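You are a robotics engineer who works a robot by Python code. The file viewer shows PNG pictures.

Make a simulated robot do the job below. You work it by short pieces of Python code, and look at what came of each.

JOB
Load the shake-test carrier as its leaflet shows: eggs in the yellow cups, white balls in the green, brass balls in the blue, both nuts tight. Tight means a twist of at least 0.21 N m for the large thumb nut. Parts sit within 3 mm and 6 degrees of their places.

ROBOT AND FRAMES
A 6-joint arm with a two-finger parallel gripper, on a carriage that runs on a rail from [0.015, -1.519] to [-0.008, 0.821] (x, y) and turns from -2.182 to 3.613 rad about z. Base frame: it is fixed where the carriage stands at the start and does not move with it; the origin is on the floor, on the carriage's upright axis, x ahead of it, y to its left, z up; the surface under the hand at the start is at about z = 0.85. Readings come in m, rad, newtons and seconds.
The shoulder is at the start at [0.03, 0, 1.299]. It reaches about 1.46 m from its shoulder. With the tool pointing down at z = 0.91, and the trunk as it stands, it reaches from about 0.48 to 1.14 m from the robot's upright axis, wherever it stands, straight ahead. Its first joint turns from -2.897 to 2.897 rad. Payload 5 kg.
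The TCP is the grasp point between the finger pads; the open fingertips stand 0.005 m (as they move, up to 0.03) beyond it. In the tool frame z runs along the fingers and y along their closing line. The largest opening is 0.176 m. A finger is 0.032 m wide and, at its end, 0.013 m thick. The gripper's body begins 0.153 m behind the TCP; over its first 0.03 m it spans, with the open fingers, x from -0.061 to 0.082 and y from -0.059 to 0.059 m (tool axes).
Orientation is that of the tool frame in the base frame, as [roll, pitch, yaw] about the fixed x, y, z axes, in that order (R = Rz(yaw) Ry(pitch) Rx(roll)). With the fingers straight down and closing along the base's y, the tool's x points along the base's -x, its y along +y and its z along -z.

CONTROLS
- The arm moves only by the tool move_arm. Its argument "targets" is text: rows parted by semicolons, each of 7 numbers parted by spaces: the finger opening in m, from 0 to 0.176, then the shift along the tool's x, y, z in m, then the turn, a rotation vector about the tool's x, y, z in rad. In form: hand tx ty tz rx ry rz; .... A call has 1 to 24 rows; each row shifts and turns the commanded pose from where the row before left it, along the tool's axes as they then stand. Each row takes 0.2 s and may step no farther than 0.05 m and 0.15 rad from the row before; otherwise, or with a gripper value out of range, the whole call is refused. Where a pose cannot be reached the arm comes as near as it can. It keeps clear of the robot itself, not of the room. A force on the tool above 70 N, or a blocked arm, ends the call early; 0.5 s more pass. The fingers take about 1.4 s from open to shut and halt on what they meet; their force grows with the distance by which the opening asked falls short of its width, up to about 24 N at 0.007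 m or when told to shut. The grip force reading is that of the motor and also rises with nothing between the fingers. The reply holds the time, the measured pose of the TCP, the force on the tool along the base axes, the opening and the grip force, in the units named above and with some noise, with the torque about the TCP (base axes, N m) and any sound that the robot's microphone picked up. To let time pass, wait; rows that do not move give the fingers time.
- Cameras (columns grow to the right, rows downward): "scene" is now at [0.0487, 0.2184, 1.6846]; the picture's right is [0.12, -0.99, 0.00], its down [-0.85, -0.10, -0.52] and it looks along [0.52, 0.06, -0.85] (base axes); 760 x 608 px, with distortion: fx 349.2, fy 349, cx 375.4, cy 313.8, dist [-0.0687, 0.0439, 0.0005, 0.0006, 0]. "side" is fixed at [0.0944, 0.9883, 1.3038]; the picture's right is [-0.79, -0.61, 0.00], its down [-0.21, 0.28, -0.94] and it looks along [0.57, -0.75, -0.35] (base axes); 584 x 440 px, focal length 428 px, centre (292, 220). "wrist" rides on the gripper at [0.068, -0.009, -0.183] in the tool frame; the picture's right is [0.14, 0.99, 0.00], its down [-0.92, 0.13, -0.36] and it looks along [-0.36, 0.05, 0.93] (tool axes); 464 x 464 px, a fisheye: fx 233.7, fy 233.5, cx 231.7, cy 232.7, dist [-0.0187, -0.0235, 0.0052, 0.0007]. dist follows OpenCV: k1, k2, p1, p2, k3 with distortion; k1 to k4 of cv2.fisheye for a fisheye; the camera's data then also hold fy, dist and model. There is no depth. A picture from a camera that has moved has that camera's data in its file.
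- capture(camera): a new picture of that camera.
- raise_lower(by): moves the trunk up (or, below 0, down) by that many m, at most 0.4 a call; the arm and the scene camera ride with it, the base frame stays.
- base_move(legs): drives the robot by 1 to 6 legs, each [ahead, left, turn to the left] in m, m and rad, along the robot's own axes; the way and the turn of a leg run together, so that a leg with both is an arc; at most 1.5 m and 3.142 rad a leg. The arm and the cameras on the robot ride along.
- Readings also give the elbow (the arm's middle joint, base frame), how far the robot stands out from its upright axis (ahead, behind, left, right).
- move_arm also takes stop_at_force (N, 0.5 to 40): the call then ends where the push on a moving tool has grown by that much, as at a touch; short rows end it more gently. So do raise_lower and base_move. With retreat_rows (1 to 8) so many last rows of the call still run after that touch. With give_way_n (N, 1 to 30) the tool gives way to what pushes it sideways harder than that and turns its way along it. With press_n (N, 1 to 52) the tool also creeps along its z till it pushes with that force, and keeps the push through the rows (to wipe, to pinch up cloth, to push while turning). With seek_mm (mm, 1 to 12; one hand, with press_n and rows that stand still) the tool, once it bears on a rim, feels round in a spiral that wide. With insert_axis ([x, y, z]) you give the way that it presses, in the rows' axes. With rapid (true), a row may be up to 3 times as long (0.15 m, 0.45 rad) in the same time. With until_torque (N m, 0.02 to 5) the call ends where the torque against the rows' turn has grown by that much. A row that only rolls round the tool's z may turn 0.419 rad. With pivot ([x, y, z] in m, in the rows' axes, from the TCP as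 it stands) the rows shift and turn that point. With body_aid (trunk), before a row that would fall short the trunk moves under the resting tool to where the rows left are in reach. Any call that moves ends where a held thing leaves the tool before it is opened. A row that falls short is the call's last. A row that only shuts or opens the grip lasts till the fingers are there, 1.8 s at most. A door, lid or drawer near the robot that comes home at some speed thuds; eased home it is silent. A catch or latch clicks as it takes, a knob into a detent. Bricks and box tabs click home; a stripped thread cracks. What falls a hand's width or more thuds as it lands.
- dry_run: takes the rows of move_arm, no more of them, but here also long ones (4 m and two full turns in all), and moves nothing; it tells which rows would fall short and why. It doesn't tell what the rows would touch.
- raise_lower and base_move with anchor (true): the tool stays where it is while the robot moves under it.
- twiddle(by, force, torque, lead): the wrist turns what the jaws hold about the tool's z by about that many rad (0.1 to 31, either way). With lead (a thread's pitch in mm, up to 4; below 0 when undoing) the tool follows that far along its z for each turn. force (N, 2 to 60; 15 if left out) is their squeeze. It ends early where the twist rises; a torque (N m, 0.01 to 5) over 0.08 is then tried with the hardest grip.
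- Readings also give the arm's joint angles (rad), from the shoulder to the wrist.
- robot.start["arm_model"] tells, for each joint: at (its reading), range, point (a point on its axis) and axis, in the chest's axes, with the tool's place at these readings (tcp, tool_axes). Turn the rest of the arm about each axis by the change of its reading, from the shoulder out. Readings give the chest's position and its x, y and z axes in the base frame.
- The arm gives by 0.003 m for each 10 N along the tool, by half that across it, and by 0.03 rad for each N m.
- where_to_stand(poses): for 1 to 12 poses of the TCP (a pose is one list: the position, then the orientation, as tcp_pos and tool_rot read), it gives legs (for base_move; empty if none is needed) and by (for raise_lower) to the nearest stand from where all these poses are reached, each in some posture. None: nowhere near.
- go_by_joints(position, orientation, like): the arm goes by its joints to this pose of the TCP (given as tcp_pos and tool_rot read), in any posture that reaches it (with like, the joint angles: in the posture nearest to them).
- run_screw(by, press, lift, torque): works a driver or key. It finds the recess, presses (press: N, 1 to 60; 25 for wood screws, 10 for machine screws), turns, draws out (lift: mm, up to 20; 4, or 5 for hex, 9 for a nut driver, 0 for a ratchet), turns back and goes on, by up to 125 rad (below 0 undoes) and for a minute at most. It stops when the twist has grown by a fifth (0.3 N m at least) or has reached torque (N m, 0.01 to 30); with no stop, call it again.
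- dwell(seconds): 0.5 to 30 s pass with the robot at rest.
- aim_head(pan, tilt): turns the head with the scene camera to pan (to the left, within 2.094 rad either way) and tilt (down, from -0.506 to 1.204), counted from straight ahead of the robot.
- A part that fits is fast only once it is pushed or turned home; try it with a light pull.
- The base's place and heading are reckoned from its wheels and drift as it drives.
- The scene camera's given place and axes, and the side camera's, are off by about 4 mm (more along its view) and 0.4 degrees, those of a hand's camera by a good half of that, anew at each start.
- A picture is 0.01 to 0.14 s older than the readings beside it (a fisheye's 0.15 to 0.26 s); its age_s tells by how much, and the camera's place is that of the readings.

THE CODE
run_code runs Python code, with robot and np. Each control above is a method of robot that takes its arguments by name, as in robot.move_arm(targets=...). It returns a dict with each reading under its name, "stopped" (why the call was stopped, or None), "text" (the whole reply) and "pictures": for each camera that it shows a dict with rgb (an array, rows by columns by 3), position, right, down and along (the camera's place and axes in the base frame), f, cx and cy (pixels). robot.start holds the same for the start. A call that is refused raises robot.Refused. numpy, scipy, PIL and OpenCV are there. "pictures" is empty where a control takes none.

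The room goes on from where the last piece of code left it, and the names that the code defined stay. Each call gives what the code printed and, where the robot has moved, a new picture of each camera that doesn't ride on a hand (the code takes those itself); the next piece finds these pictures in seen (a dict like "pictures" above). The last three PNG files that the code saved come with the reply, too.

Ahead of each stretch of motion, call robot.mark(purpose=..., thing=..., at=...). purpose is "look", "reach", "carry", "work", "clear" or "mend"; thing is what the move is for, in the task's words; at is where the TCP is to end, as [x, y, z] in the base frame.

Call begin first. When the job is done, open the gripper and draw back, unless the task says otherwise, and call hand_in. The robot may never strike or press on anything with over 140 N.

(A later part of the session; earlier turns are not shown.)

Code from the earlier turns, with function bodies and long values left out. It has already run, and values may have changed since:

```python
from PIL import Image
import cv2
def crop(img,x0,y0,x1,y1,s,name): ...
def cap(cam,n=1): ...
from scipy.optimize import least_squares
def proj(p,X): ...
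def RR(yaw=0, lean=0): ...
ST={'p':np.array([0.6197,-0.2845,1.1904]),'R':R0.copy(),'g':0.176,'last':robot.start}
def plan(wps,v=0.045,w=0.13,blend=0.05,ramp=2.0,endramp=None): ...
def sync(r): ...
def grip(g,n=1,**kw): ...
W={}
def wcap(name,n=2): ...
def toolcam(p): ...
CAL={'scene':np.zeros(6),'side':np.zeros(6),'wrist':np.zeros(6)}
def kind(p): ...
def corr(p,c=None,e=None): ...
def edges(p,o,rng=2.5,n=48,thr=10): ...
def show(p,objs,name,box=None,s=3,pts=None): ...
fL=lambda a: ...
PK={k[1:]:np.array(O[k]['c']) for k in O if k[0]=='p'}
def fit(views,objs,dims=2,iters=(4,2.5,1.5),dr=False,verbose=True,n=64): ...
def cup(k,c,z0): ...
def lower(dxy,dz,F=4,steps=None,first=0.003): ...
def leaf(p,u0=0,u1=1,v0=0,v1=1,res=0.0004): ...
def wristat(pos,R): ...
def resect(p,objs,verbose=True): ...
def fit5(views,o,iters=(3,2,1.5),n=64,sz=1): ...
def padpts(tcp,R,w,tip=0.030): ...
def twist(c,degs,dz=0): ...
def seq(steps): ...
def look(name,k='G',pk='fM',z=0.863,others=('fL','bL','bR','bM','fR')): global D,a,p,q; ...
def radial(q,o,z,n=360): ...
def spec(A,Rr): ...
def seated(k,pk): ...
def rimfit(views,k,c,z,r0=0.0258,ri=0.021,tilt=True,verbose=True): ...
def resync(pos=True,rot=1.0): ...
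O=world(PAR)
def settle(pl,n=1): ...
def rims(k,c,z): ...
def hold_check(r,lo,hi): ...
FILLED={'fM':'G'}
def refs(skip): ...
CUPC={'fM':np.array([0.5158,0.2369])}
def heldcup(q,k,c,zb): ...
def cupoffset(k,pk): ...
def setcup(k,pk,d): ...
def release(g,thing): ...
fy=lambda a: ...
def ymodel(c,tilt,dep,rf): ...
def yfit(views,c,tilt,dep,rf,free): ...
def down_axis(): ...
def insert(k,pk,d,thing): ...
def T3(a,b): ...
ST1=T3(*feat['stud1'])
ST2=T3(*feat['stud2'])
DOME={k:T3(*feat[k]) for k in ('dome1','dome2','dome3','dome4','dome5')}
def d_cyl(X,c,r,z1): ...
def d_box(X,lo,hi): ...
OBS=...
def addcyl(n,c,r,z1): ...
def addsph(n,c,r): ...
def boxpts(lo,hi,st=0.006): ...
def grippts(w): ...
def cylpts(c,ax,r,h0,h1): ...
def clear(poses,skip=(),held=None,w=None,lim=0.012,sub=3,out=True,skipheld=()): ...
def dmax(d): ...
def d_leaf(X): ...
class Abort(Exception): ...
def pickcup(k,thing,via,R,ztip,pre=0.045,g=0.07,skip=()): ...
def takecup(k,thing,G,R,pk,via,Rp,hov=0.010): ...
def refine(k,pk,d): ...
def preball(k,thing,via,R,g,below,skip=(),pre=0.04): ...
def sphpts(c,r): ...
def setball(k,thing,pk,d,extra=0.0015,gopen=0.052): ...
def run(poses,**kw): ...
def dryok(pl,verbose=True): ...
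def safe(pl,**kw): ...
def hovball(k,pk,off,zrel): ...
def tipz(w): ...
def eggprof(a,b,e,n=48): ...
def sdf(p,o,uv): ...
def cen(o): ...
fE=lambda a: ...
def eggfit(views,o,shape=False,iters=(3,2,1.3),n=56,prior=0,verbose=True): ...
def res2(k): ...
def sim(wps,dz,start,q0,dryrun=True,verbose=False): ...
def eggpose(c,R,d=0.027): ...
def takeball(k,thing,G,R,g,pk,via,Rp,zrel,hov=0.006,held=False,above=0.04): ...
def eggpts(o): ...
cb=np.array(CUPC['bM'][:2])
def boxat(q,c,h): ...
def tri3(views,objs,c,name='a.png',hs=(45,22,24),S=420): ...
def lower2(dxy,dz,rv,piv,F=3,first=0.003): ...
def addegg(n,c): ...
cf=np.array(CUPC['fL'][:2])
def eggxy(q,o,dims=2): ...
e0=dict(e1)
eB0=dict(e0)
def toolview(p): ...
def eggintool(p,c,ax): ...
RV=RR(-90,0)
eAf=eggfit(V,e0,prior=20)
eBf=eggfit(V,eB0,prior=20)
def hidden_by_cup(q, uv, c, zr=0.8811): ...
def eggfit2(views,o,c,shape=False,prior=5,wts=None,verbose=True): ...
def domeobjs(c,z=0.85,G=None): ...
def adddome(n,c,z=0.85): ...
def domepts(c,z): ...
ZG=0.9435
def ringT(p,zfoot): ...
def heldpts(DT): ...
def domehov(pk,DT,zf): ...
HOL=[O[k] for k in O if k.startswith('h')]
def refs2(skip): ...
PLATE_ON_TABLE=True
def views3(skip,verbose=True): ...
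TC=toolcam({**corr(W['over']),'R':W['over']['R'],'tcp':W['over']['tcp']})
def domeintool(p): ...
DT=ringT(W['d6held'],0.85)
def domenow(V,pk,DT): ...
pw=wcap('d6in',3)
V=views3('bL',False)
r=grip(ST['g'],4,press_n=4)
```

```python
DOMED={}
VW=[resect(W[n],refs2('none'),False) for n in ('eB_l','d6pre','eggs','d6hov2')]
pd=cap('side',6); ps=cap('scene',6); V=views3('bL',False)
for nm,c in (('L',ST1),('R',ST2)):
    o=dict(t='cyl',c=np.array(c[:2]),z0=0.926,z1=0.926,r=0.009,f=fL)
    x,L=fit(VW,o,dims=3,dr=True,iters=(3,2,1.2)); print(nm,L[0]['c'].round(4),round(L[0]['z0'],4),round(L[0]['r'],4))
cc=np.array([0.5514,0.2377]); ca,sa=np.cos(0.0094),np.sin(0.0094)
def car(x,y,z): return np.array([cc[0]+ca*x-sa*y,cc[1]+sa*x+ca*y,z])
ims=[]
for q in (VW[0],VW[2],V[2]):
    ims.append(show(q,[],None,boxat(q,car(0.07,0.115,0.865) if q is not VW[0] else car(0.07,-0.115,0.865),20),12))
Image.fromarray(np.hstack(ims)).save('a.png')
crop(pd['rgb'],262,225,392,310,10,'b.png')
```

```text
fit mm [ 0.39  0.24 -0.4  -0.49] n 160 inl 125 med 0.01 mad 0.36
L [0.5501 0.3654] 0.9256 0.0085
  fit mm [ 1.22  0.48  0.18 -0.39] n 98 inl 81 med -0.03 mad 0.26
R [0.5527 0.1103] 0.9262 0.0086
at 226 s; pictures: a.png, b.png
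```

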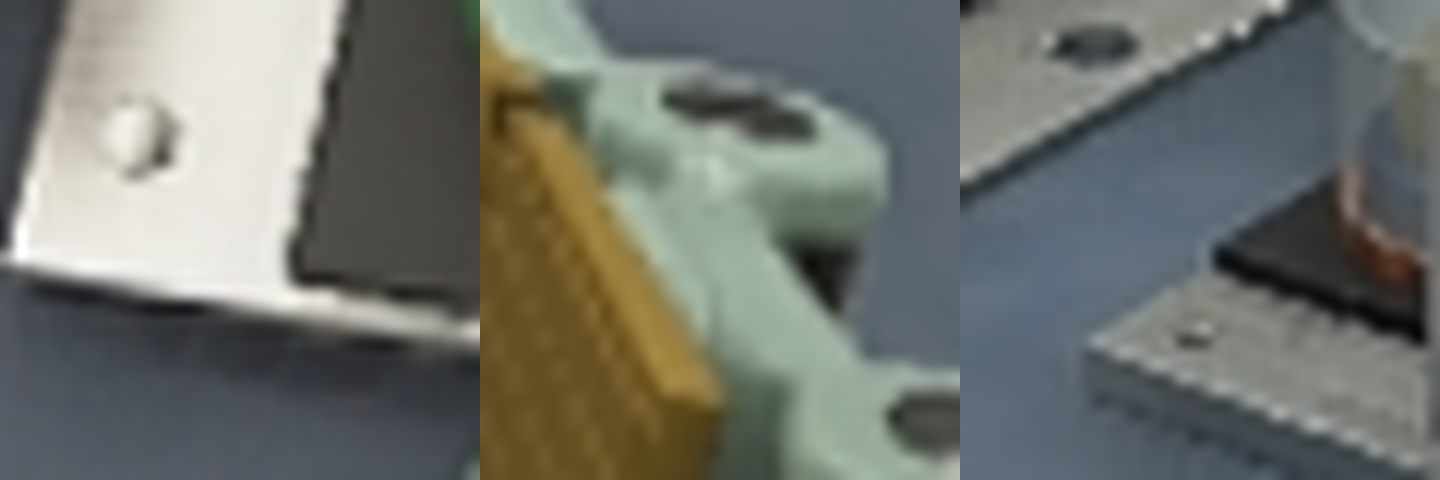

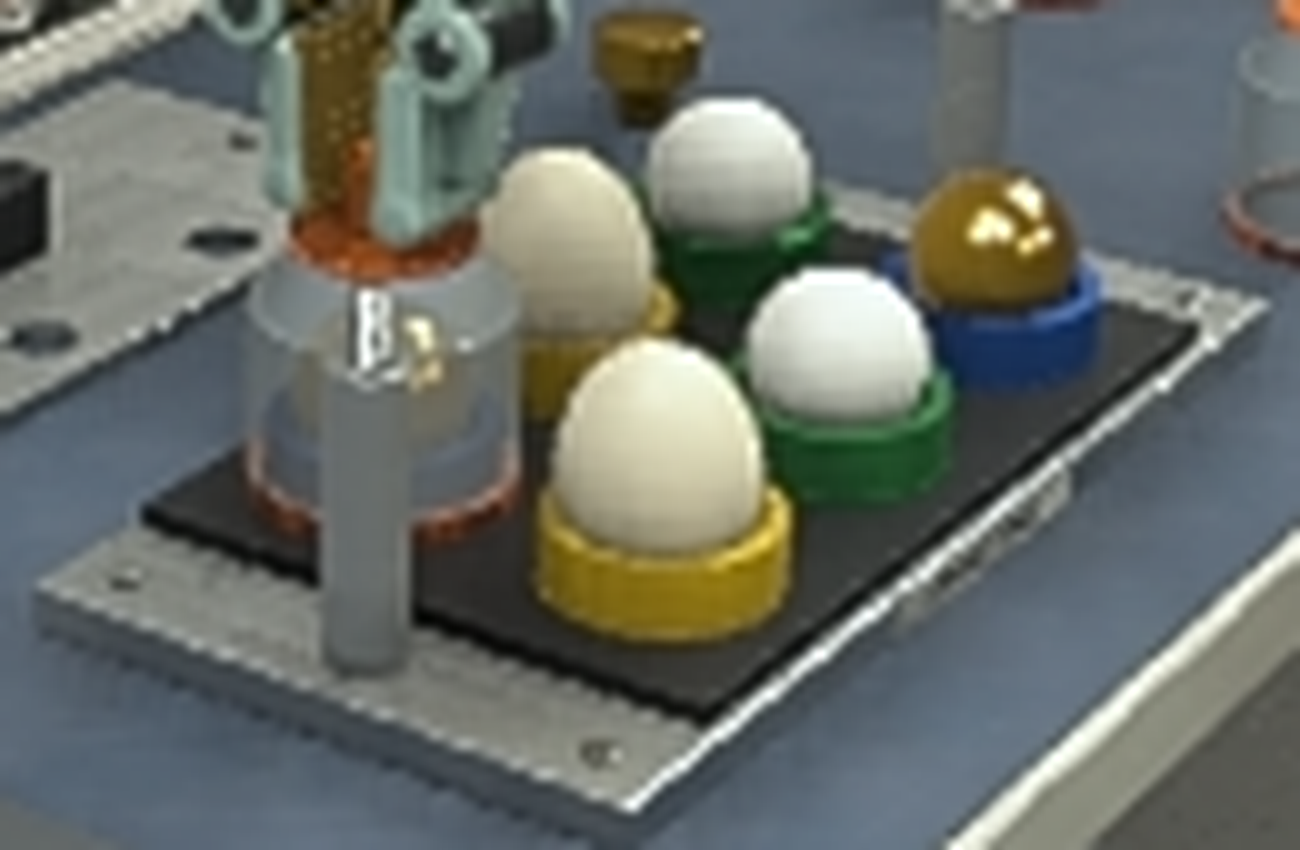

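```python
ST1=np.array([0.5501,0.3654]); ST2=np.array([0.5527,0.1103]); ZT=0.867
for nm in ('dome1','dome2','dome3','dome4','dome5'):
    o=domeobjs(DOME[nm]); x,L=fit([VW[1],V[1],V[2]]+([VW[0]] if nm!='dome5' else []),o[0],dims=2,iters=(3,2,1.3)); print(nm,L[0]['c'].round(4)); DOME[nm][:2]=L[0]['c']; adddome(nm,DOME[nm])
e=eggfit2([VW[3],V[1],V[2]],eAf,cf)
def refs2(skip):
    L=list(HOL) if PLATE_ON_TABLE else []
    for k,cn in FILLED.items():
        if k!=skip and k not in DOMED: L+=rims(cn,CUPC.get(k,PK[k]),0.8811)
    for k,c in DOMED.items():
        if k!=skip: L+=domeobjs(c,ZT)[:1]
    return L
def nextdome(pk,cnow,nm,via=None,zt=1.0):
    DOMED[pk]=np.array(cnow); adddome('dome_'+pk,cnow,ZT); p0=ST['p']; d=DOME[nm][:2]
    wps=[(np.r_[p0[:2],zt],RV,0.03)]+([(v,RV) for v in via] if via else [])+[(np.r_[d,zt],RV),(np.r_[d,ZG],RV)]
    sv=ST['g']; ST['g']=0.03; pl=plan(wps,blend=0.022); ST['g']=sv
    safe(pl,minc=0.002); return pl
pl=nextdome('bL',PK['bL']+[0,0.0003],'dome2',zt=1.005)
release(0.03,'dome')
robot.mark(purpose='reach',thing='dome',at=list(pl[-1][0]))
r=run(pl); r=grip(0.011,2); hold_check(r,0.012,0.02)
pw=wcap('d2held',3); DT=ringT(pw,0.85)
ps=cap('scene',4); pd=cap('side',4); V=views3('none',False)
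for q in V[1:]: fit(q,domeobjs(PK['bL'],ZT)[:2],dims=2,iters=(1.5,1.1))
fit(V[1:],domeobjs(PK['bL'],ZT)[:1],dims=3,iters=(1.5,1.1))
crop(pw['rgb'],0,0,464,464,2,'a.png')
```

```text
fit mm [ 0.76 -0.22] n 130 inl 114 med -0.03 mad 0.17
dome1 [0.7551 0.0741]
  fit mm [ 0.12 -0.24] n 216 inl 213 med -0.01 mad 0.19
dome2 [0.4927 0.0152]
  fit mm [-0.18 -0.49] n 138 inl 95 med 0.13 mad 0.43
dome3 [ 0.5124 -0.119 ]
  fit mm [ 1.18 -1.76] n 130 inl 97 med 0.02 mad 0.46
dome4 [ 0.6484 -0.1056]
  fit mm [ 3.61 -0.33] n 125 inl 76 med 0.02 mad 0.35
dome5 [ 0.8889 -0.0618]
  egg c [0.5148 0.3119 0.8929] tilt deg [-7.  9.] r 0.0215 n 146 126 sd mm [0.12 0.11 0.17] deg [1.5 1.5]
rows 11 max joint step 0.08 min [-0.51  0.37  0.    2.1  -0.    0.16  1.6 ] max [-0.03  0.55  0.    2.49  0.    0.51  2.08]
clear mm: {'dome2': (np.float64(3.0), 10), 'dome_bL': (np.float64(6.8), 0)}
t 226.8 tcp [0.5866, 0.3113, 0.9611] err mm [-0.3  0.7 -1.7] mrad [-0. -5. -4.] F [0.1, 0.1, 0.4] M [0.0, 0.0, 0.0] w 0.0301 gf 0.2 stop None
   > mean force: [0.67, -0.49, 1.42]
   > joints allow a turn about the tool's z of: [0.873, -5.061]
t 229.6 tcp [0.4949, 0.0158, 0.942] err mm [ 2.2  0.6 -1.5] mrad [ 2. -2. -3.] F [-0.8, -0.1, 0.2] M [0.01, 0.05, -0.01] w 0.0301 gf 0.0 stop None
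   > joints allow a turn about the tool's z of: [1.396, -4.538]
t 230.8 tcp [0.4946, 0.0158, 0.9422] err mm [ 1.9  0.6 -1.3] mrad [ 2. -2. -3.] F [-0.5, -0.3, 0.5] M [-0.04, 0.04, -0.01] w 0.0162 gf 13.5 stop None
   > mean force: [-0.06, 0.14, 0.17]
   > joints allow a turn about the tool's z of: [1.396, -4.538]
held True
  in tool mm: cap [ 0.4 -0.1 34.2] ring [-0.6 -0.3 92.2] both [ 0.  -0.4 92.2]
  fit mm [1.07 0.18] n 65 inl 64 med -0.07 mad 0.15
  fit mm [ 0.84 -1.05] n 57 inl 51 med -0.04 mad 0.15
  fit mm [0.56 0.07 0.54] n 117 inl 110 med -0.07 mad 0.15
at 231 s; pictures: scene, side, a.png
```

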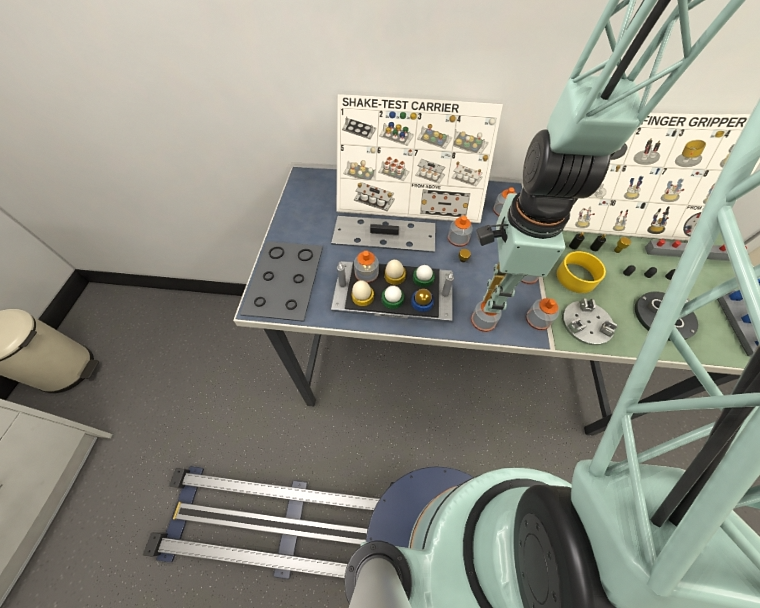

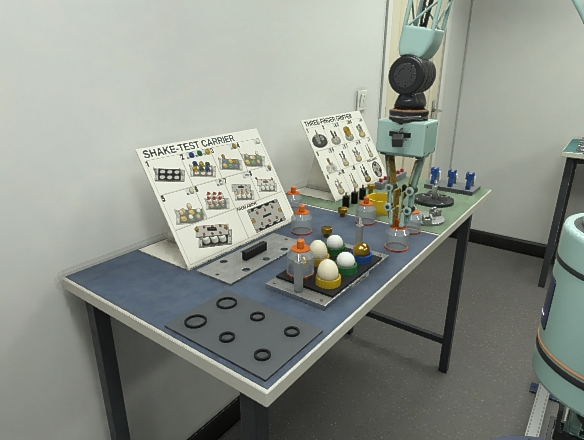

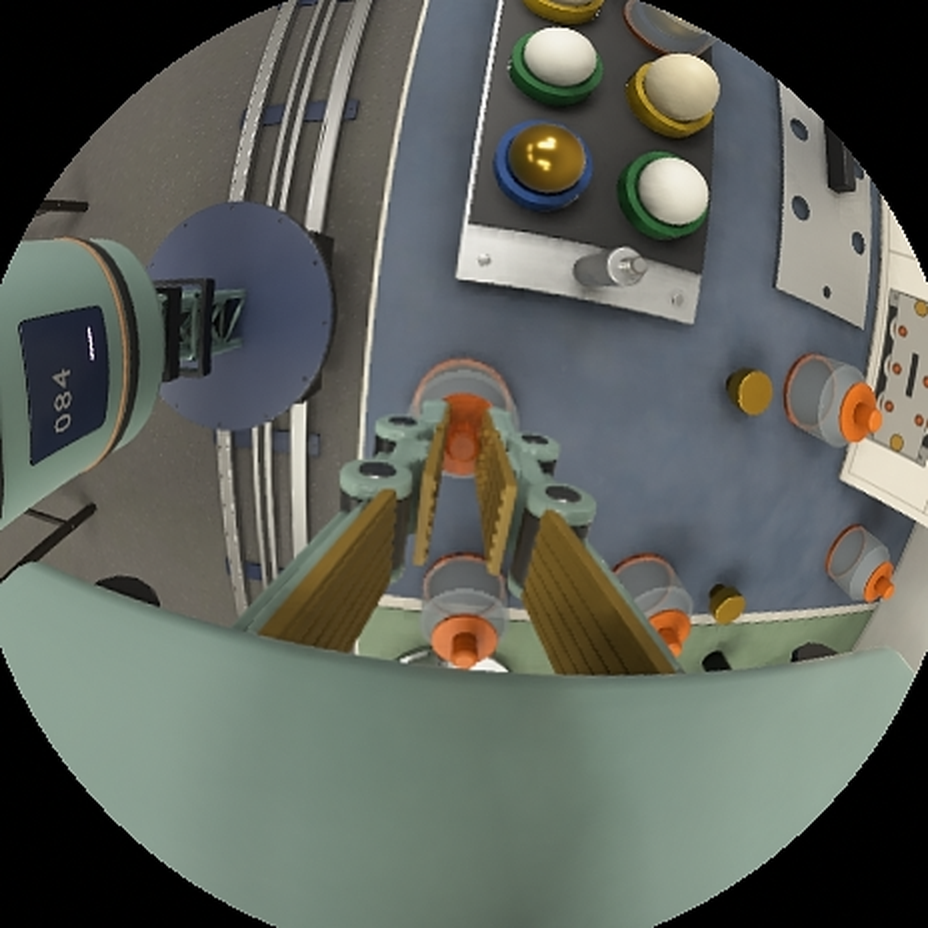

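```python
def axisangle(q,o,c,lab,free=True):
    los=np.array(o['c'])-q['position']; los/=np.linalg.norm(los); u=np.cross([0,0,1.],los); u/=np.linalg.norm(u); v=np.cross(los,u)
    def mk(x):
        a=dict(o); a['c']=np.array(o['c'])+x[0]*u+x[1]*v; w=np.array([0,0,1.])+20*x[2]*u; a['ax']=w/np.linalg.norm(w); a['r']=o['r']+x[3]; a['a']=o['a']+x[4]; return a
    x=np.zeros(5)
    for rng in (1.6,1.1,0.9):
        pts,gn=edges(q,mk(x),rng,120,thr=14); k=~hidden_by_cup(q,pts,c)&(pts[:,1]>3); pts,gn=pts[k],gn[k]
        s=least_squares(lambda x:np.r_[sdf(q,mk(x),pts)/gn,x*[5,5,5,200,300]],x,loss='cauchy',f_scale=0.2,x_scale=0.001,max_nfev=30); x=s.x
    a=mk(x); print('  %-8s dir'%lab,u[:2].round(2),'tilt %.1f'%np.degrees(20*x[2]),'offset along dir mm %.1f'%(1e3*(a['c'][:2]-c)@u[:2]),'r %.1f a %.1f'%(a['r']*1e3,a['a']*1e3),'n',len(pts),'rms %.2f'%np.sqrt(np.median(s.fun[:-5]**2)))
    return a,pts
ps=cap('scene',10); pd=cap('side',10); V=views3('none',False)
ims=[]
for nm,c,e in (('A',cf,eAf),('B',cb,eBf)):
    print(nm); row=[]
    for lab,q in (('scene',V[1]),('side',V[2]))+((('d2held',V[0]),('d6pre',VW[1])) if nm=='B' else (('eggs',VW[2]),)):
        a,pts=axisangle(q,e,c,lab)
        if lab in('scene','side'): row.append(show(q,[a],None,boxat(q,a['c'],14),18,pts=pts))
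    ims.append(np.hstack(row))
Image.fromarray(np.vstack(ims)).save('a.png')
```

```text
A
  scene    dir [-0.19  0.98] tilt 14.5 offset along dir mm 2.4 r 21.4 a 24.3 n 111 rms 0.11
  side     dir [0.85 0.53] tilt 2.6 offset along dir mm 1.8 r 21.4 a 25.4 n 84 rms 0.06
  eggs     dir [-0.96  0.27] tilt 1.1 offset along dir mm -0.3 r 21.8 a 28.0 n 80 rms 0.15
B
  scene    dir [-0.04  1.  ] tilt 17.8 offset along dir mm 1.6 r 20.9 a 24.0 n 107 rms 0.10
  side     dir [0.83 0.55] tilt 8.1 offset along dir mm 0.2 r 20.6 a 24.6 n 84 rms 0.07
  d2held   dir [-0.83  0.55] tilt 4.4 offset along dir mm 0.9 r 21.4 a 27.5 n 92 rms 0.13
  d6pre    dir [-1.    0.09] tilt 1.3 offset along dir mm 0.2 r 21.3 a 30.9 n 91 rms 0.04
at 231 s; pictures: a.png
```

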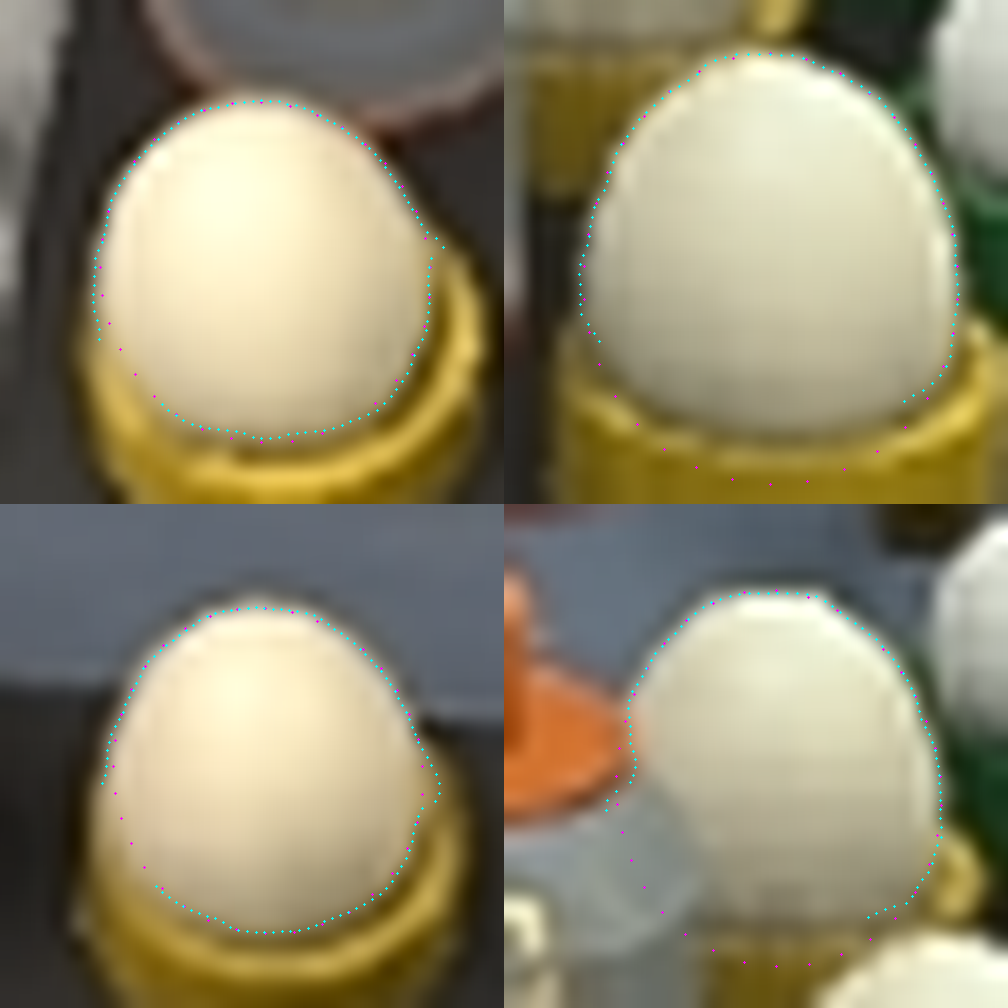

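```python
def carrydome(nm,pk,via,zf=0.889,ztop=None,minc=0.004):
    OBS.pop(nm,None); HD=heldpts(DT); p0=ST['p']; hov=domehov(pk,DT,zf)
    wps=[(np.array(v,float),RV) for v in via]+[(np.r_[hov[:2],ztop],RV),(hov,RV)]
    pl=settle(plan(wps,blend=0.03),2); safe(pl,held=HD,w=0.016,minc=minc); clear(pl,held=HD,w=0.016,lim=0.025)
    return pl
def hoverlook(name,pk):
    global pw,ps,pd,V
    pw=wcap(name,3); ps=cap('scene',3); pd=cap('side',3); V=views3(pk); ringT(pw,pw['tcp'][2]-DT[2]); c,offs=domenow(V,pk,DT)
    tri3(V,domeobjs(PK[pk],c[2])[:2],np.r_[PK[pk],c[2]+0.025],hs=(55,26,30),S=500); return c,offs
DOMED['bL']=PK['bL']+[0.0006,0.0001]; ZT=0.8675
p0=ST['p']
pl=carrydome('dome2','fR',[(p0[0],p0[1]+0.01,1.0),(0.495,0.11,1.018)],ztop=1.018)
robot.mark(purpose='carry',thing='dome',at=list(domehov('fR',DT,ZT)))
r=run(pl); c,offs=hoverlook('d2hov','fR')
```

```text
rows 10 max joint step 0.08 min [-0.33  0.36  0.    2.36 -0.    0.2   1.61] max [-0.04  0.45  0.    2.49  0.    0.39  1.9 ]
clear mm: {'held>table': (np.float64(6.2), 0), 'held>ball_fR': (np.float64(7.5), 7), 'held>cup_fR': (np.float64(8.2), 7), 'held>studR': (np.float64(10.8), 4)}
clear mm: {'held>table': (np.float64(6.2), 0), 'held>ball_fR': (np.float64(7.5), 7), 'held>cup_fR': (np.float64(8.2), 7), 'held>studR': (np.float64(10.8), 4), 'held>cup_fM': (np.float64(16.9), 7), 'held>cup_bR': (np.float64(16.9), 7), 'held>ball_fM': (np.float64(20.5), 7), 'held>ball_bR': (np.float64(20.8), 7), 'held>tray': (np.float64(24.0), 7)}
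t 232.9 tcp [0.5162, 0.1653, 0.9795] err mm [-0.4 -0.2 -1.7] mrad [ 1. -3. -5.] F [-0.1, 0.9, -0.2] M [0.03, -0.02, -0.03] w 0.0162 gf 13.8 stop None
   > mean force: [0.37, -0.19, -0.82]
   > joints allow a turn about the tool's z of: [1.047, -4.887]
  fit mm [0.78 1.18 1.9 ] n 783 inl 570 med 0.19 mad 0.46
  fit mm [0.38 0.16] n 709 inl 641 med 0.15 mad 0.30
  fit mm [ 0.96 -1.33] n 609 inl 352 med 0.35 mad 0.63
  in tool mm: cap [ 0.7 -0.  34.2] ring [ 0.2 -0.7 92.2] both [ 0.5 -0.3 92.2]
  by wrist: off mm [ 0.  -1.2] z 0.8869 (reading 0.8873)  by joints [-0.1 -0.1]
  by scene [-1.6 -0.1]
  by side [-2.5  3.6]
  by both [-0.5 -0.2 -1.6]
at 233 s; pictures: scene, side, a.png
```

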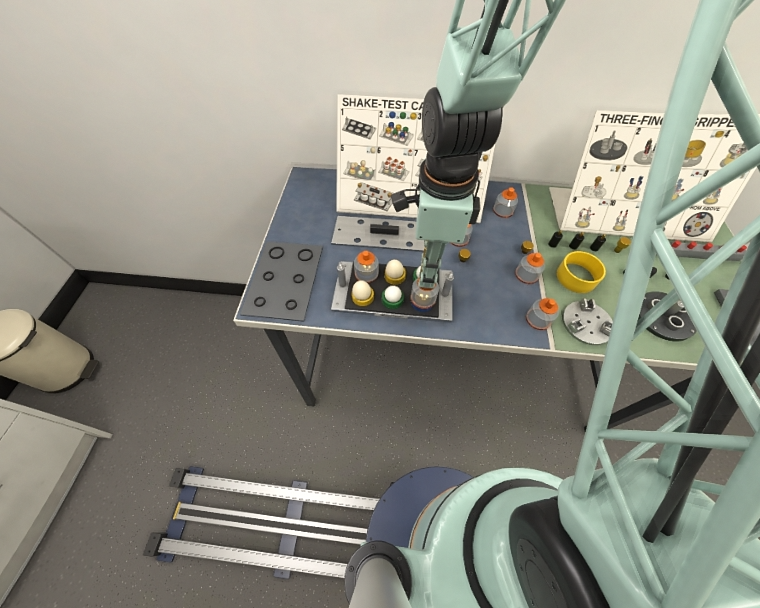

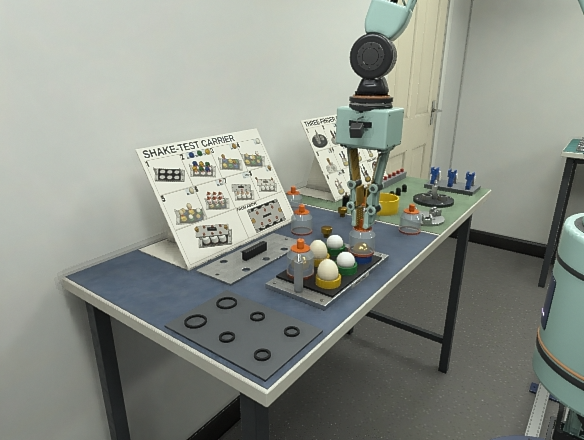

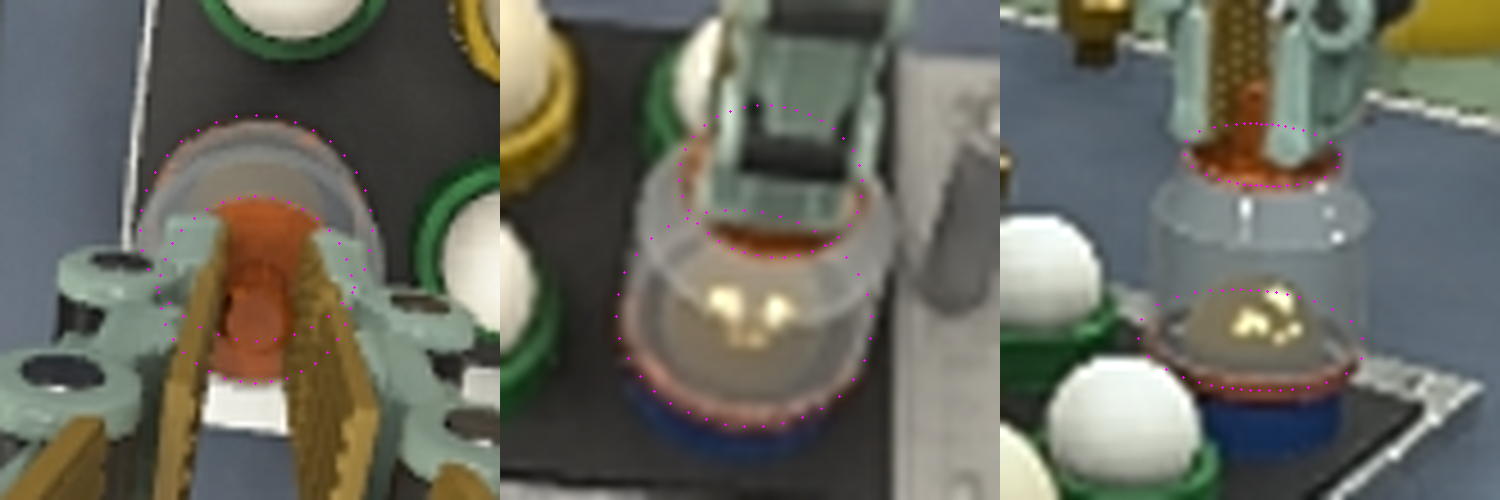

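```python
r=lower([0.0001,0.0003],0.0225,F=3); ST['R']=RV
c,offs=hoverlook('d2in','fR')
d1=DOME['dome1'][:2]
for yaw in (-90,-110,-125,-140,-160):
    q=dict(W['over']); Rq=RR(yaw,0); q['position']=np.r_[d1,ZG]+Rq@TC['position']
    for k in ('right','down','along'): q[k]=Rq@TC[k]
    s=''
    for cc_ in (cb,cf):
        P=np.r_[cc_,0.895]; v=P-q['position']; s+=' uv %s zen %.0f dist %.2f az %s|'%(proj(q,P)[0].round(0),np.degrees(np.arccos(-v[2]/np.linalg.norm(v))),np.linalg.norm(v),(v[:2]/np.linalg.norm(v[:2])).round(2))
    print(yaw,s)
```

```text
t 234.9 tcp [0.5172, 0.1653, 0.9616] err mm [ 0.5 -0.5  2.9] mrad [ 3. -2. -2.] F [0.5, 0.7, 0.7] M [-0.01, 0.01, 0.02] w 0.0162 gf 13.9 stop stopped in row 7: the force on the tool changed by as much as was asked; the commanded pose now lies on the row's line, as far along as the tool got
   > joints allow a turn about the tool's z of: [1.047, -4.887]
   > stopped in row 7: the force on the tool changed by as much as was asked; the commanded pose now lies on the row's line, as far along as the tool got
  fit mm [-0.29  0.01  0.75] n 784 inl 554 med 0.25 mad 0.52
  fit mm [0.22 0.07] n 704 inl 639 med 0.15 mad 0.30
  fit mm [ 0.97 -1.3 ] n 604 inl 359 med 0.35 mad 0.62
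  in tool mm: cap [ 0.5  0.  34.2] ring [-0.2 -0.5 92.2] both [ 0.1 -0.3 92.2]
  by wrist: off mm [-0.1  0.7] z 0.8680 (reading 0.8694)  by joints [0.8 0.1]
  by scene [-1.8  1. ]
  by side [-2.8  4. ]
  by both [-1.   0.9 -1.4]
-90  uv [105.  61.] zen 38 dist 0.30 az [-0.86  0.51]| uv [75. 28.] zen 51 dist 0.37 az [-0.81  0.58]|
-110  uv [ 66. 118.] zen 41 dist 0.31 az [-0.89  0.46]| uv [29. 98.] zen 53 dist 0.38 az [-0.84  0.54]|
-125  uv [ 54. 164.] zen 44 dist 0.32 az [-0.89  0.45]| uv [ 14. 156.] zen 54 dist 0.40 az [-0.85  0.53]|
-140  uv [ 54. 210.] zen 46 dist 0.34 az [-0.89  0.46]| uv [ 16. 211.] zen 56 dist 0.41 az [-0.84  0.54]|
-160  uv [ 72. 265.] zen 49 dist 0.35 az [-0.87  0.5 ]| uv [ 39. 277.] zen 57 dist 0.43 az [-0.83  0.56]|
at 235 s; pictures: scene, side, a.png
```

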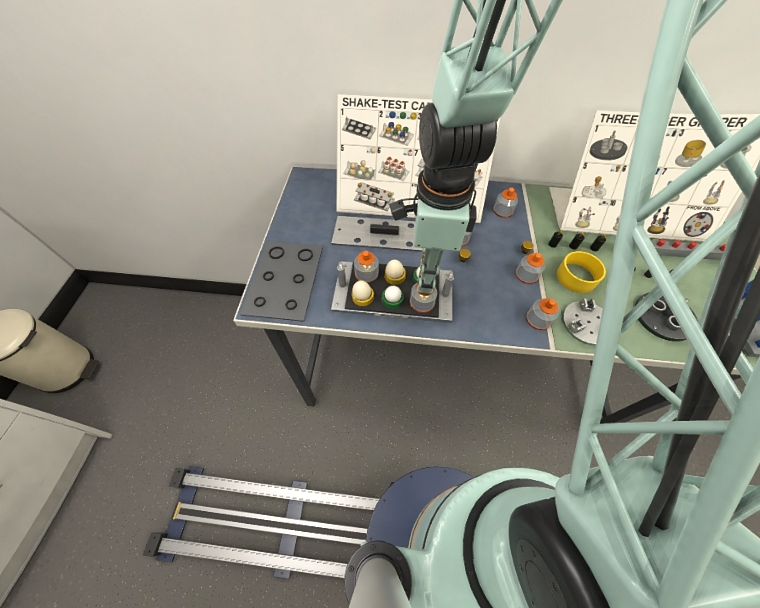

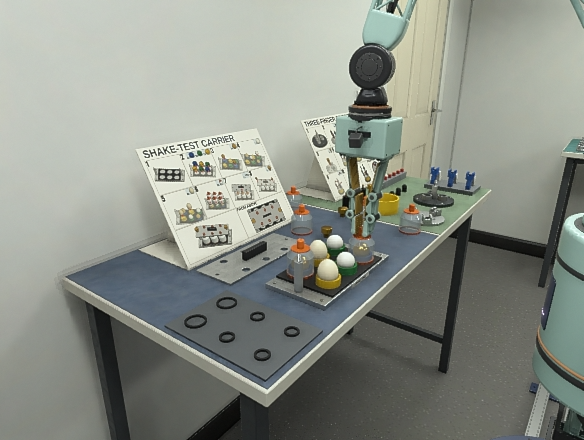

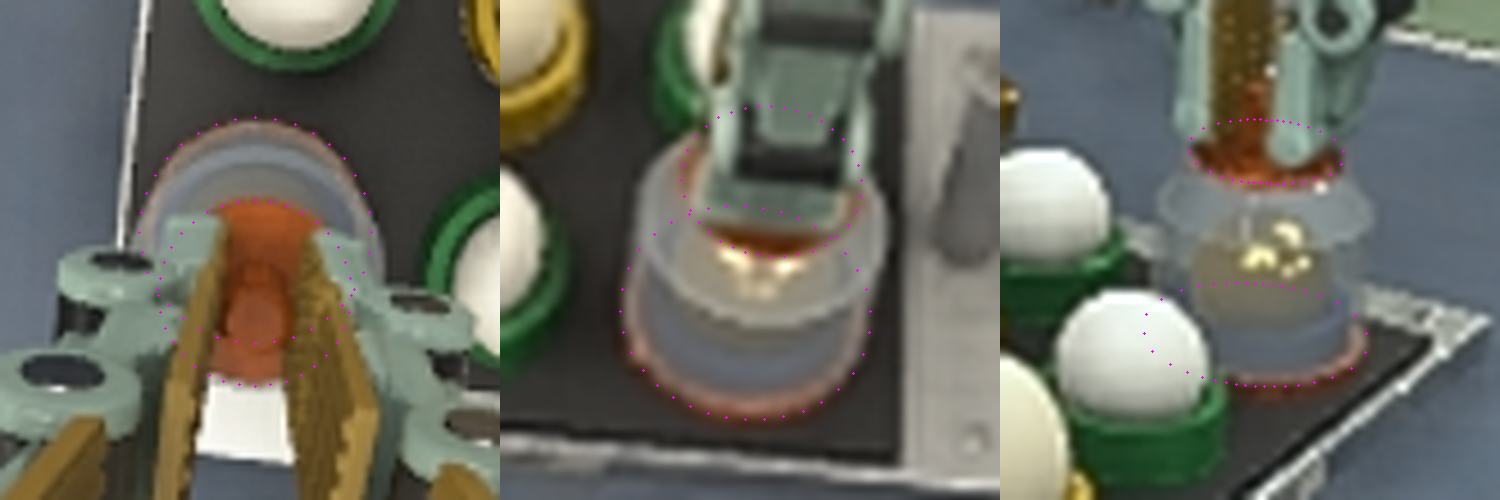

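```python
DOMED['fR']=PK['fR']+[-0.0003,0.0007]; adddome('dome_fR',DOMED['fR'],ZT); p0=ST['p']; RY=RR(-150,0)
sv=ST['g']; ST['g']=0.03
pl=plan([(np.r_[p0[:2],1.003],RV,0.03),(np.r_[d1,1.003],RY),(np.r_[d1,ZG],RY)],blend=0.022); ST['g']=sv; pl=settle(pl,2); safe(pl,minc=0.002)
release(0.03,'dome')
robot.mark(purpose='reach',thing='dome',at=list(pl[-1][0]))
r=run(pl)
pw=wcap('d1pre',10); ps=cap('scene',6); pd=cap('side',6); V=views3('none')
crop(pw['rgb'],0,0,464,464,2,'b.png')
row=[]
for nm,c,e in (('A',cf,eAf),('B',cb,eBf)):
    a,pts=axisangle(V[0],e,c,nm); row.append(show(V[0],[a],None,boxat(V[0],a['c'],25),14,pts=pts))
Image.fromarray(np.hstack(row)).save('a.png')
```

```text
rows 15 max joint step 0.10 min [-0.33  0.42  0.    1.9  -0.    0.32  1.9 ] max [-0.1   0.68  0.    2.37 -0.    0.63  2.72]
clear mm: {'dome1': (np.float64(3.0), 12), 'dome_fR': (np.float64(5.7), 0)}
t 235.7 tcp [0.5172, 0.1653, 0.9615] err mm [ 0.   0.  -0.1] mrad [ 3. -3. -2.] F [0.2, -0.4, 0.2] M [-0.01, -0.01, -0.05] w 0.0299 gf 0.0 stop None
   > mean force: [0.15, 0.01, -0.11]
   > joints allow a turn about the tool's z of: [1.047, -4.887]
t 238.9 tcp [0.756, 0.0748, 0.9424] err mm [ 0.9  0.7 -1.1] mrad [-3. -2. -3.] F [0.3, -1.1, -0.1] M [0.03, -0.02, -0.04] w 0.0299 gf 0.0 stop None
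   > mean force: [0.3, -0.18, -0.1]
   > joints allow a turn about the tool's z of: [0.175, -5.76]
  fit mm [0.79 1.24 1.43] n 728 inl 529 med 0.19 mad 0.40
  fit mm [ 0.42 -0.13] n 784 inl 703 med 0.15 mad 0.32
  fit mm [ 0.86 -1.24] n 672 inl 410 med 0.29 mad 0.55
  A        dir [-0.55 -0.84] tilt -6.2 offset along dir mm -2.1 r 21.3 a 27.8 n 72 rms 0.07
  B        dir [-0.48 -0.88] tilt -0.1 offset along dir mm -1.5 r 21.7 a 28.7 n 69 rms 0.05
at 239 s; pictures: scene, side, b.png, a.png
```

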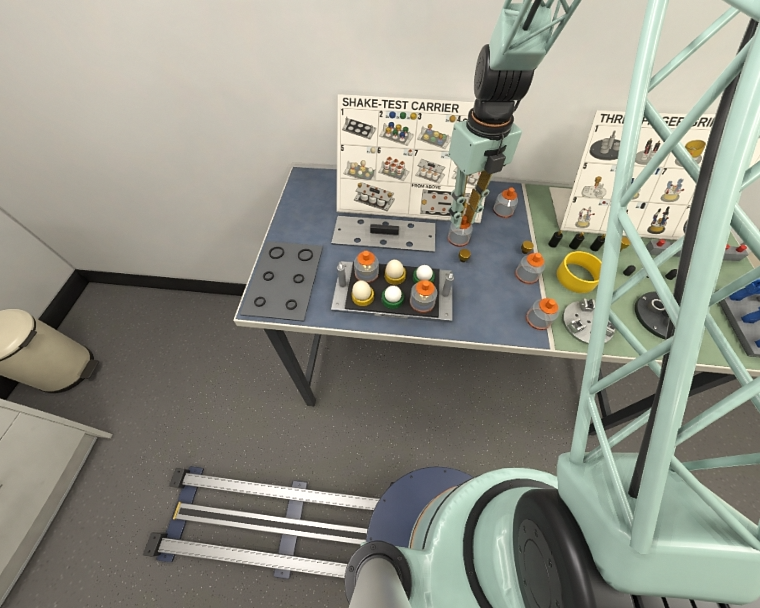

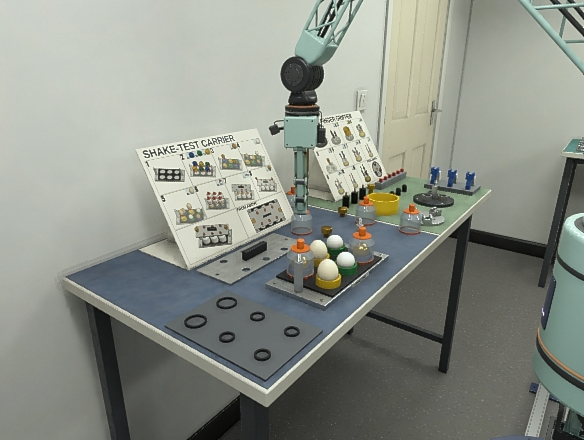

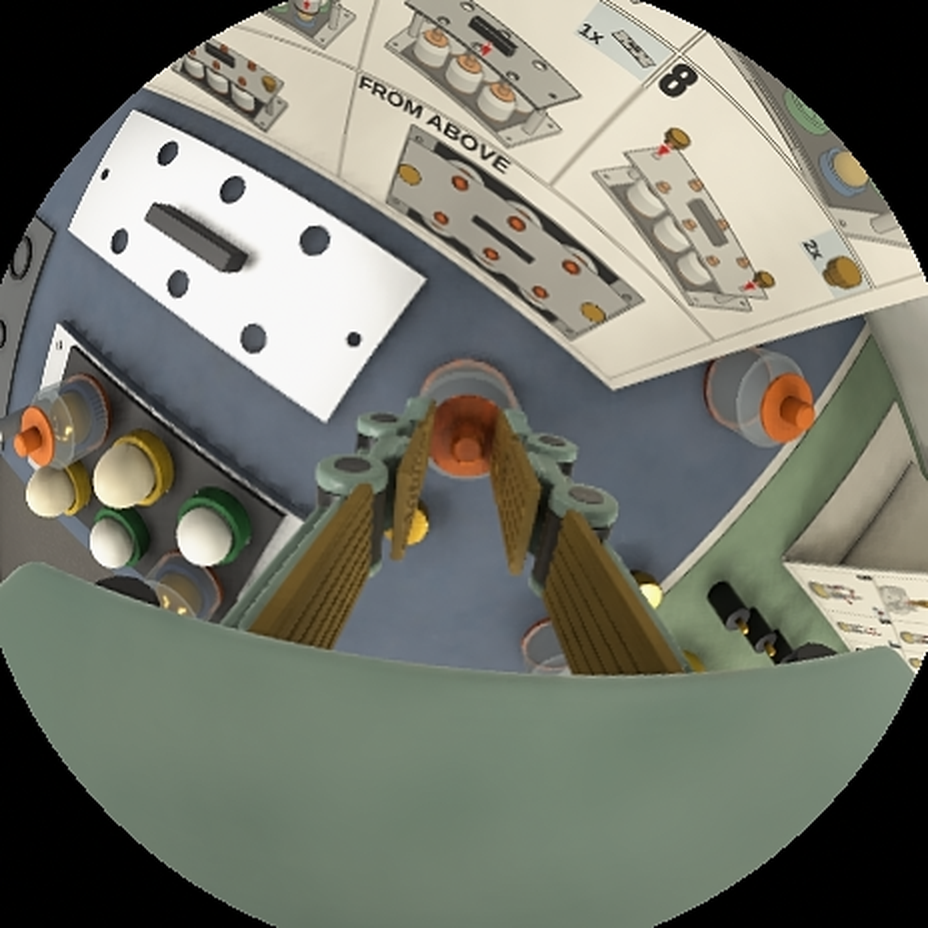

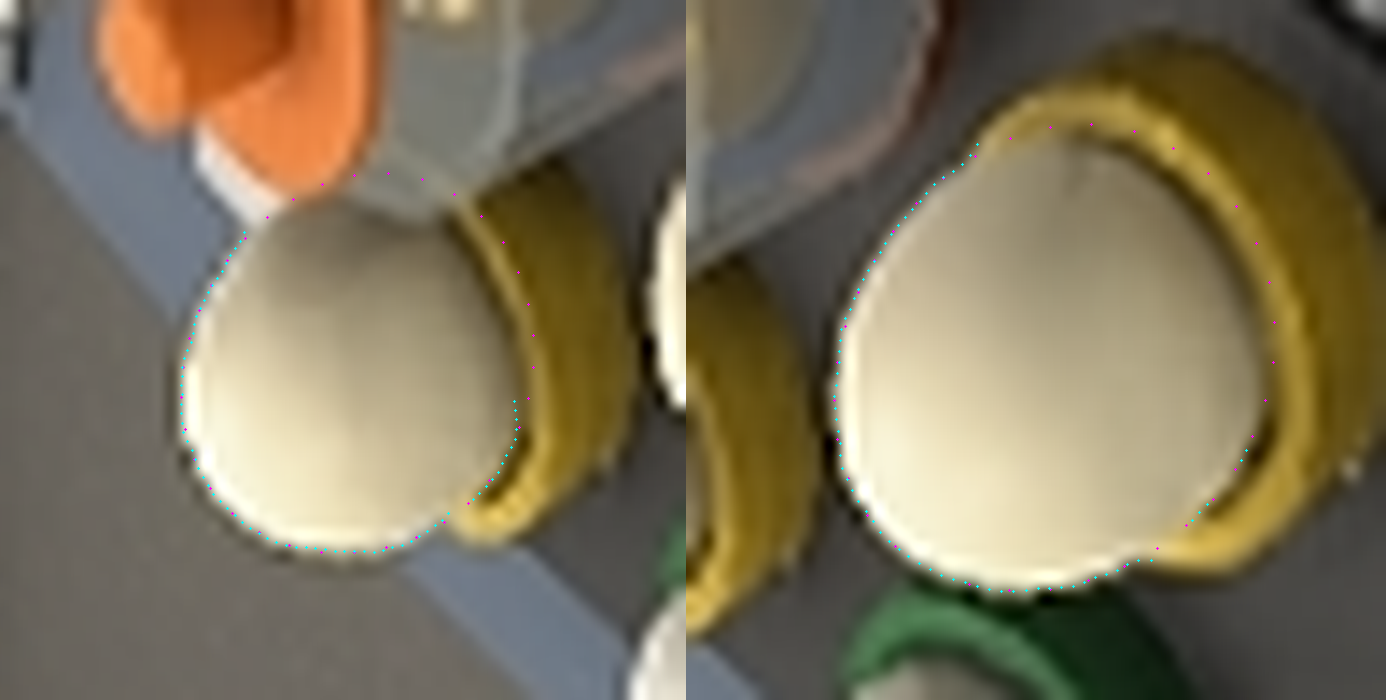

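```python
def isegg(rgb):
    r_,g_,b_=rgb[...,0],rgb[...,1],rgb[...,2]; s=r_+1e-6
    return (r_>70)&(b_/s>0.62)&(b_/s<0.93)&(g_/s>0.85)&(g_/s<1.03)
def eggedges(q,a,c,rng):
    pts,gn=edges(q,a,rng,100,thr=14)
    k=~hidden_by_cup(q,pts,c)&(pts[:,1]>3)&(pts[:,0]>3)
    if kind(q)=='wrist': k&=np.linalg.norm(pts-[232,232],axis=1)<238
    ctr=proj(q,np.array(a['c']))[0]; n=(pts-ctr); n/=np.linalg.norm(n,axis=1,keepdims=True); im=q['rgb'].astype(np.float32)
    def at(P): return cv2.remap(im,P[:,0].astype(np.float32)[None],P[:,1].astype(np.float32)[None],cv2.INTER_LINEAR)[0]
    ins=at(pts-1.6*n); out=at(pts+1.6*n); k&=isegg(ins)&(ins[:,2]>out[:,2]+15)
    return pts[k],gn[k]
def eggjoint(views,o,c,shape=False,so=0.0003,verbose=True,z=None,labels=None):
    nV=len(views)
    def mk(x):
        a=dict(o); a['c']=np.array(o['c'])+x[:3]; v=np.array([20*x[3],20*x[4],1.]); a['ax']=v/np.linalg.norm(v); a['r']=o['r']+x[5]; a['a']=o['a']+x[6]; a['e']=o['e']+30*x[7]; return a
    def vq(x,i): q=dict(views[i]); q['position']=q['position']+x[8+3*i:11+3*i]; return q
    x=np.zeros(8+3*nV); x[3:5]=np.array(o['ax'][:2])/20
    wsh=0.25/np.array([0.0003,0.0005,0.03/30]) if shape else np.full(3,1e5)
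    for rng in (1.8,1.2,1.0):
        E=[eggedges(vq(x,i),mk(x),c,rng) for i in range(nV)]
        def f(x):
            a=mk(x); R_=[sdf(vq(x,i),a,pts)/gn for i,(pts,gn) in enumerate(E) if len(pts)]
            d=np.concatenate(R_); d=np.sign(d)*0.25*np.sqrt(np.log1p((d/0.25)**2))*0.55
            return np.r_[d,x[5:8]*wsh,x[8:]*0.25/so]
        s=least_squares(f,x,x_scale=0.001,max_nfev=15,diff_step=None); x=s.x
    a=mk(x); C=np.linalg.inv(s.jac.T@s.jac)*0.25**2; sd=np.sqrt(np.diag(C))
    print('  c',a['c'].round(4),'off',((a['c'][:2]-c)*1e3).round(1),'tilt',np.degrees(a['ax'][:2]).round(1),'sd',np.degrees(sd[3:5]*20).round(1),'r %.1f a %.1f e %.2f'%(a['r']*1e3,a['a']*1e3,a['e']),'n',[len(e[0]) for e in E])
    return a,x,E
dm=dict(DOMED); RS={}
for n,dd in (('eggs',{}),('d6pre',{}),('d6hov2',{}),('d6in',{}),('d2held',{'bL':dm['bL']}),('d2hov',{'bL':dm['bL']}),('d2in',{'bL':dm['bL']}),('d1pre',dm)):
    DOMED=dd; Rf=[o for o in refs2('none') if o['t']!='hole']; RS[n]=resect(W[n],Rf+HOL[:0],False)
DOMED=dm
e0['c']=np.r_[cf+[0.0005,0.002],0.892]; e0['ax']=np.array([0,0.06,1.]); eB0['c']=np.r_[cb+[0,0.002],0.892]; eB0['ax']=np.array([0,0.06,1.])
VA=[RS[n] for n in ('eggs','d6pre','d6hov2','d6in','d2hov','d2in','d1pre')]; VB=[RS[n] for n in ('eggs','d6pre','d6hov2','d2held','d2hov','d2in','d1pre')]
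import time; t=time.time()
print('A'); ja=eggjoint(VA,e0,cf); eggjoint(VA+[V[2]],e0,cf,shape=True)
print('B'); jb=eggjoint(VB,eB0,cb); eggjoint(VB+[V[2]],eB0,cb,shape=True); print(time.time()-t)
rows=[]
for (a,x,E),VV in ((ja,VA),(jb,VB)):
    row=[]
    for i,q in enumerate(VV):
        im=show(q,[],None,boxat(q,a['c'],30),3.5,pts=E[i][0]); pad=np.zeros((210,210,3),np.uint8); pad[:im.shape[0],:im.shape[1]]=im; row.append(pad)
    rows.append(np.hstack(row))
Image.fromarray(np.vstack(rows)).save('a.png')
```

```text
A
  c [0.5148 0.3115 0.8921] off [0.8 2.3] tilt [0.3 5.3] sd [1.1 0.8] r 21.5 a 28.0 e 0.09 n [66, 28, 43, 42, 73, 80, 56]
  c [0.5147 0.3114 0.892 ] off [0.7 2.2] tilt [-0.1  6.3] sd [1.  1.3] r 21.5 a 27.7 e 0.08 n [65, 29, 43, 42, 73, 79, 56, 60]
B
  c [0.5876 0.2403 0.8922] off [-0.  2.] tilt [-1.4  2.4] sd [1.  0.7] r 21.5 a 28.0 e 0.09 n [29, 81, 33, 76, 58, 59, 68]
  c [0.5876 0.2403 0.8919] off [-0.  2.] tilt [-1.9  2.6] sd [1.  1.2] r 21.5 a 28.0 e 0.08 n [31, 80, 33, 75, 57, 59, 68, 47]
56.25004029273987
at 239 s; pictures: a.png
```

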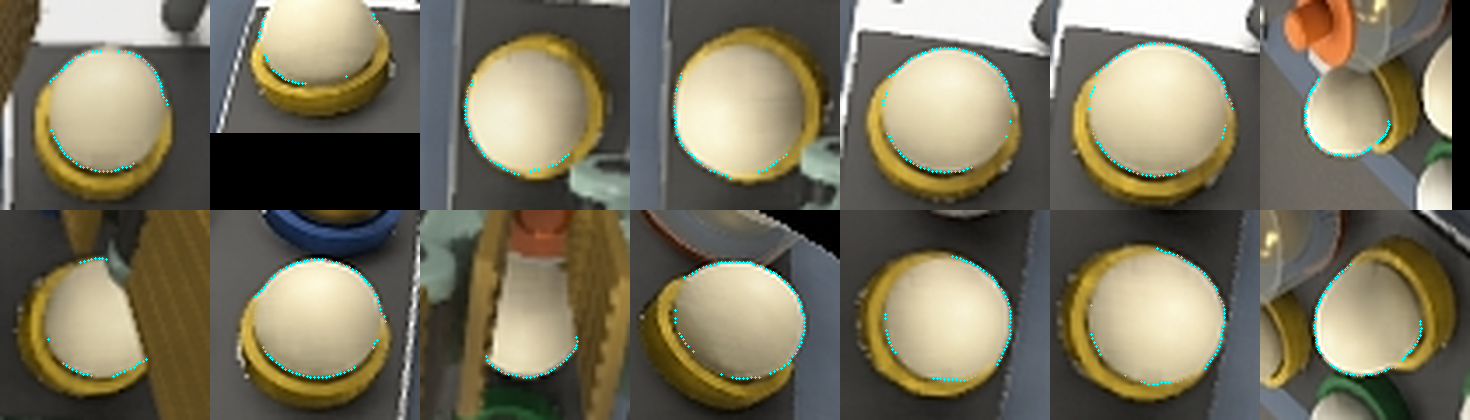

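```python
r=grip(0.011,2); hold_check(r,0.012,0.02)
pw=wcap('d1held',3); DT=ringT(pw,0.85)
OBS.pop('dome1'); HD=heldpts(DT); p0=ST['p']; hov=domehov('bR',DT,0.889)
wps=[(p0+[-0.008,0.004,0.055],RR(-143)),(np.r_[hov[:2]+[0.012,-0.003],1.02],RV),(np.r_[hov[:2],1.005],RV),(hov,RV)]
pl=settle(plan(wps,blend=0.03),2); safe(pl,held=HD,w=0.016,minc=0.004); clear(pl,held=HD,w=0.016,lim=0.025)
robot.mark(purpose='carry',thing='dome',at=list(domehov('bR',DT,ZT)))
r=run(pl); c,offs=hoverlook('d1hov','bR')
```

```text
t 240.0 tcp [0.756, 0.0749, 0.9422] err mm [ 0.9  0.8 -1.3] mrad [-3. -2. -3.] F [-0.1, 0.0, 0.3] M [-0.02, 0.0, -0.03] w 0.0159 gf 13.2 stop None
   > mean force: [-0.07, -0.15, 0.41]
   > joints allow a turn about the tool's z of: [0.175, -5.76]
held True
  in tool mm: cap [ 0.3 -0.2 34.2] ring [-0.7 -0.3 92.2] both [-0.1 -0.1 92.2]
rows 14 max joint step 0.11 min [-0.29  0.46  0.    1.91 -0.    0.41  1.85] max [-0.1   0.66  0.    2.23 -0.    0.61  2.69]
clear mm: {'held>table': (np.float64(6.8), 0), 'held>ball_bR': (np.float64(7.4), 11), 'held>cup_bR': (np.float64(8.2), 11), 'held>dome_fR': (np.float64(9.7), 10)}
clear mm: {'held>table': (np.float64(6.8), 0), 'held>ball_bR': (np.float64(7.4), 11), 'held>cup_bR': (np.float64(8.2), 11), 'held>dome_fR': (np.float64(9.7), 10), 'held>cup_bM': (np.float64(16.9), 11), 'held>cup_fR': (np.float64(16.9), 11), 'held>egg_bM': (np.float64(20.1), 11), 'held>ball_fR': (np.float64(21.4), 11), 'held>tray': (np.float64(24.0), 11)}
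t 243.0 tcp [0.5874, 0.1677, 0.9804] err mm [-0.7  1.5 -0.8] mrad [ 0. -1.  0.] F [0.0, 0.4, -0.8] M [-0.01, 0.0, 0.01] w 0.0159 gf 13.2 stop None
   > mean force: [0.45, -0.13, -0.78]
   > joints allow a turn about the tool's z of: [1.047, -4.887]
  fit mm [ 0.68 -0.28  0.86] n 765 inl 636 med 0.12 mad 0.38
  fit mm [0.41 0.07] n 728 inl 676 med 0.15 mad 0.30
  fit mm [ 0.89 -1.27] n 646 inl 404 med 0.31 mad 0.55
  in tool mm: cap [ 0.2 -0.2 34.2] ring [ 0.4 -1.9 92.2] both [ 0.2 -0.4 92.2]
  by wrist: off mm [-0.9  0.8] z 0.8863 (reading 0.8882)  by joints [-0.7  1.5]
  by scene [-1.4  2.1]
  by side [-2.6  1.8]
  by both [-2.1  2.   0.3]
at 243 s; pictures: scene, side, a.png
```

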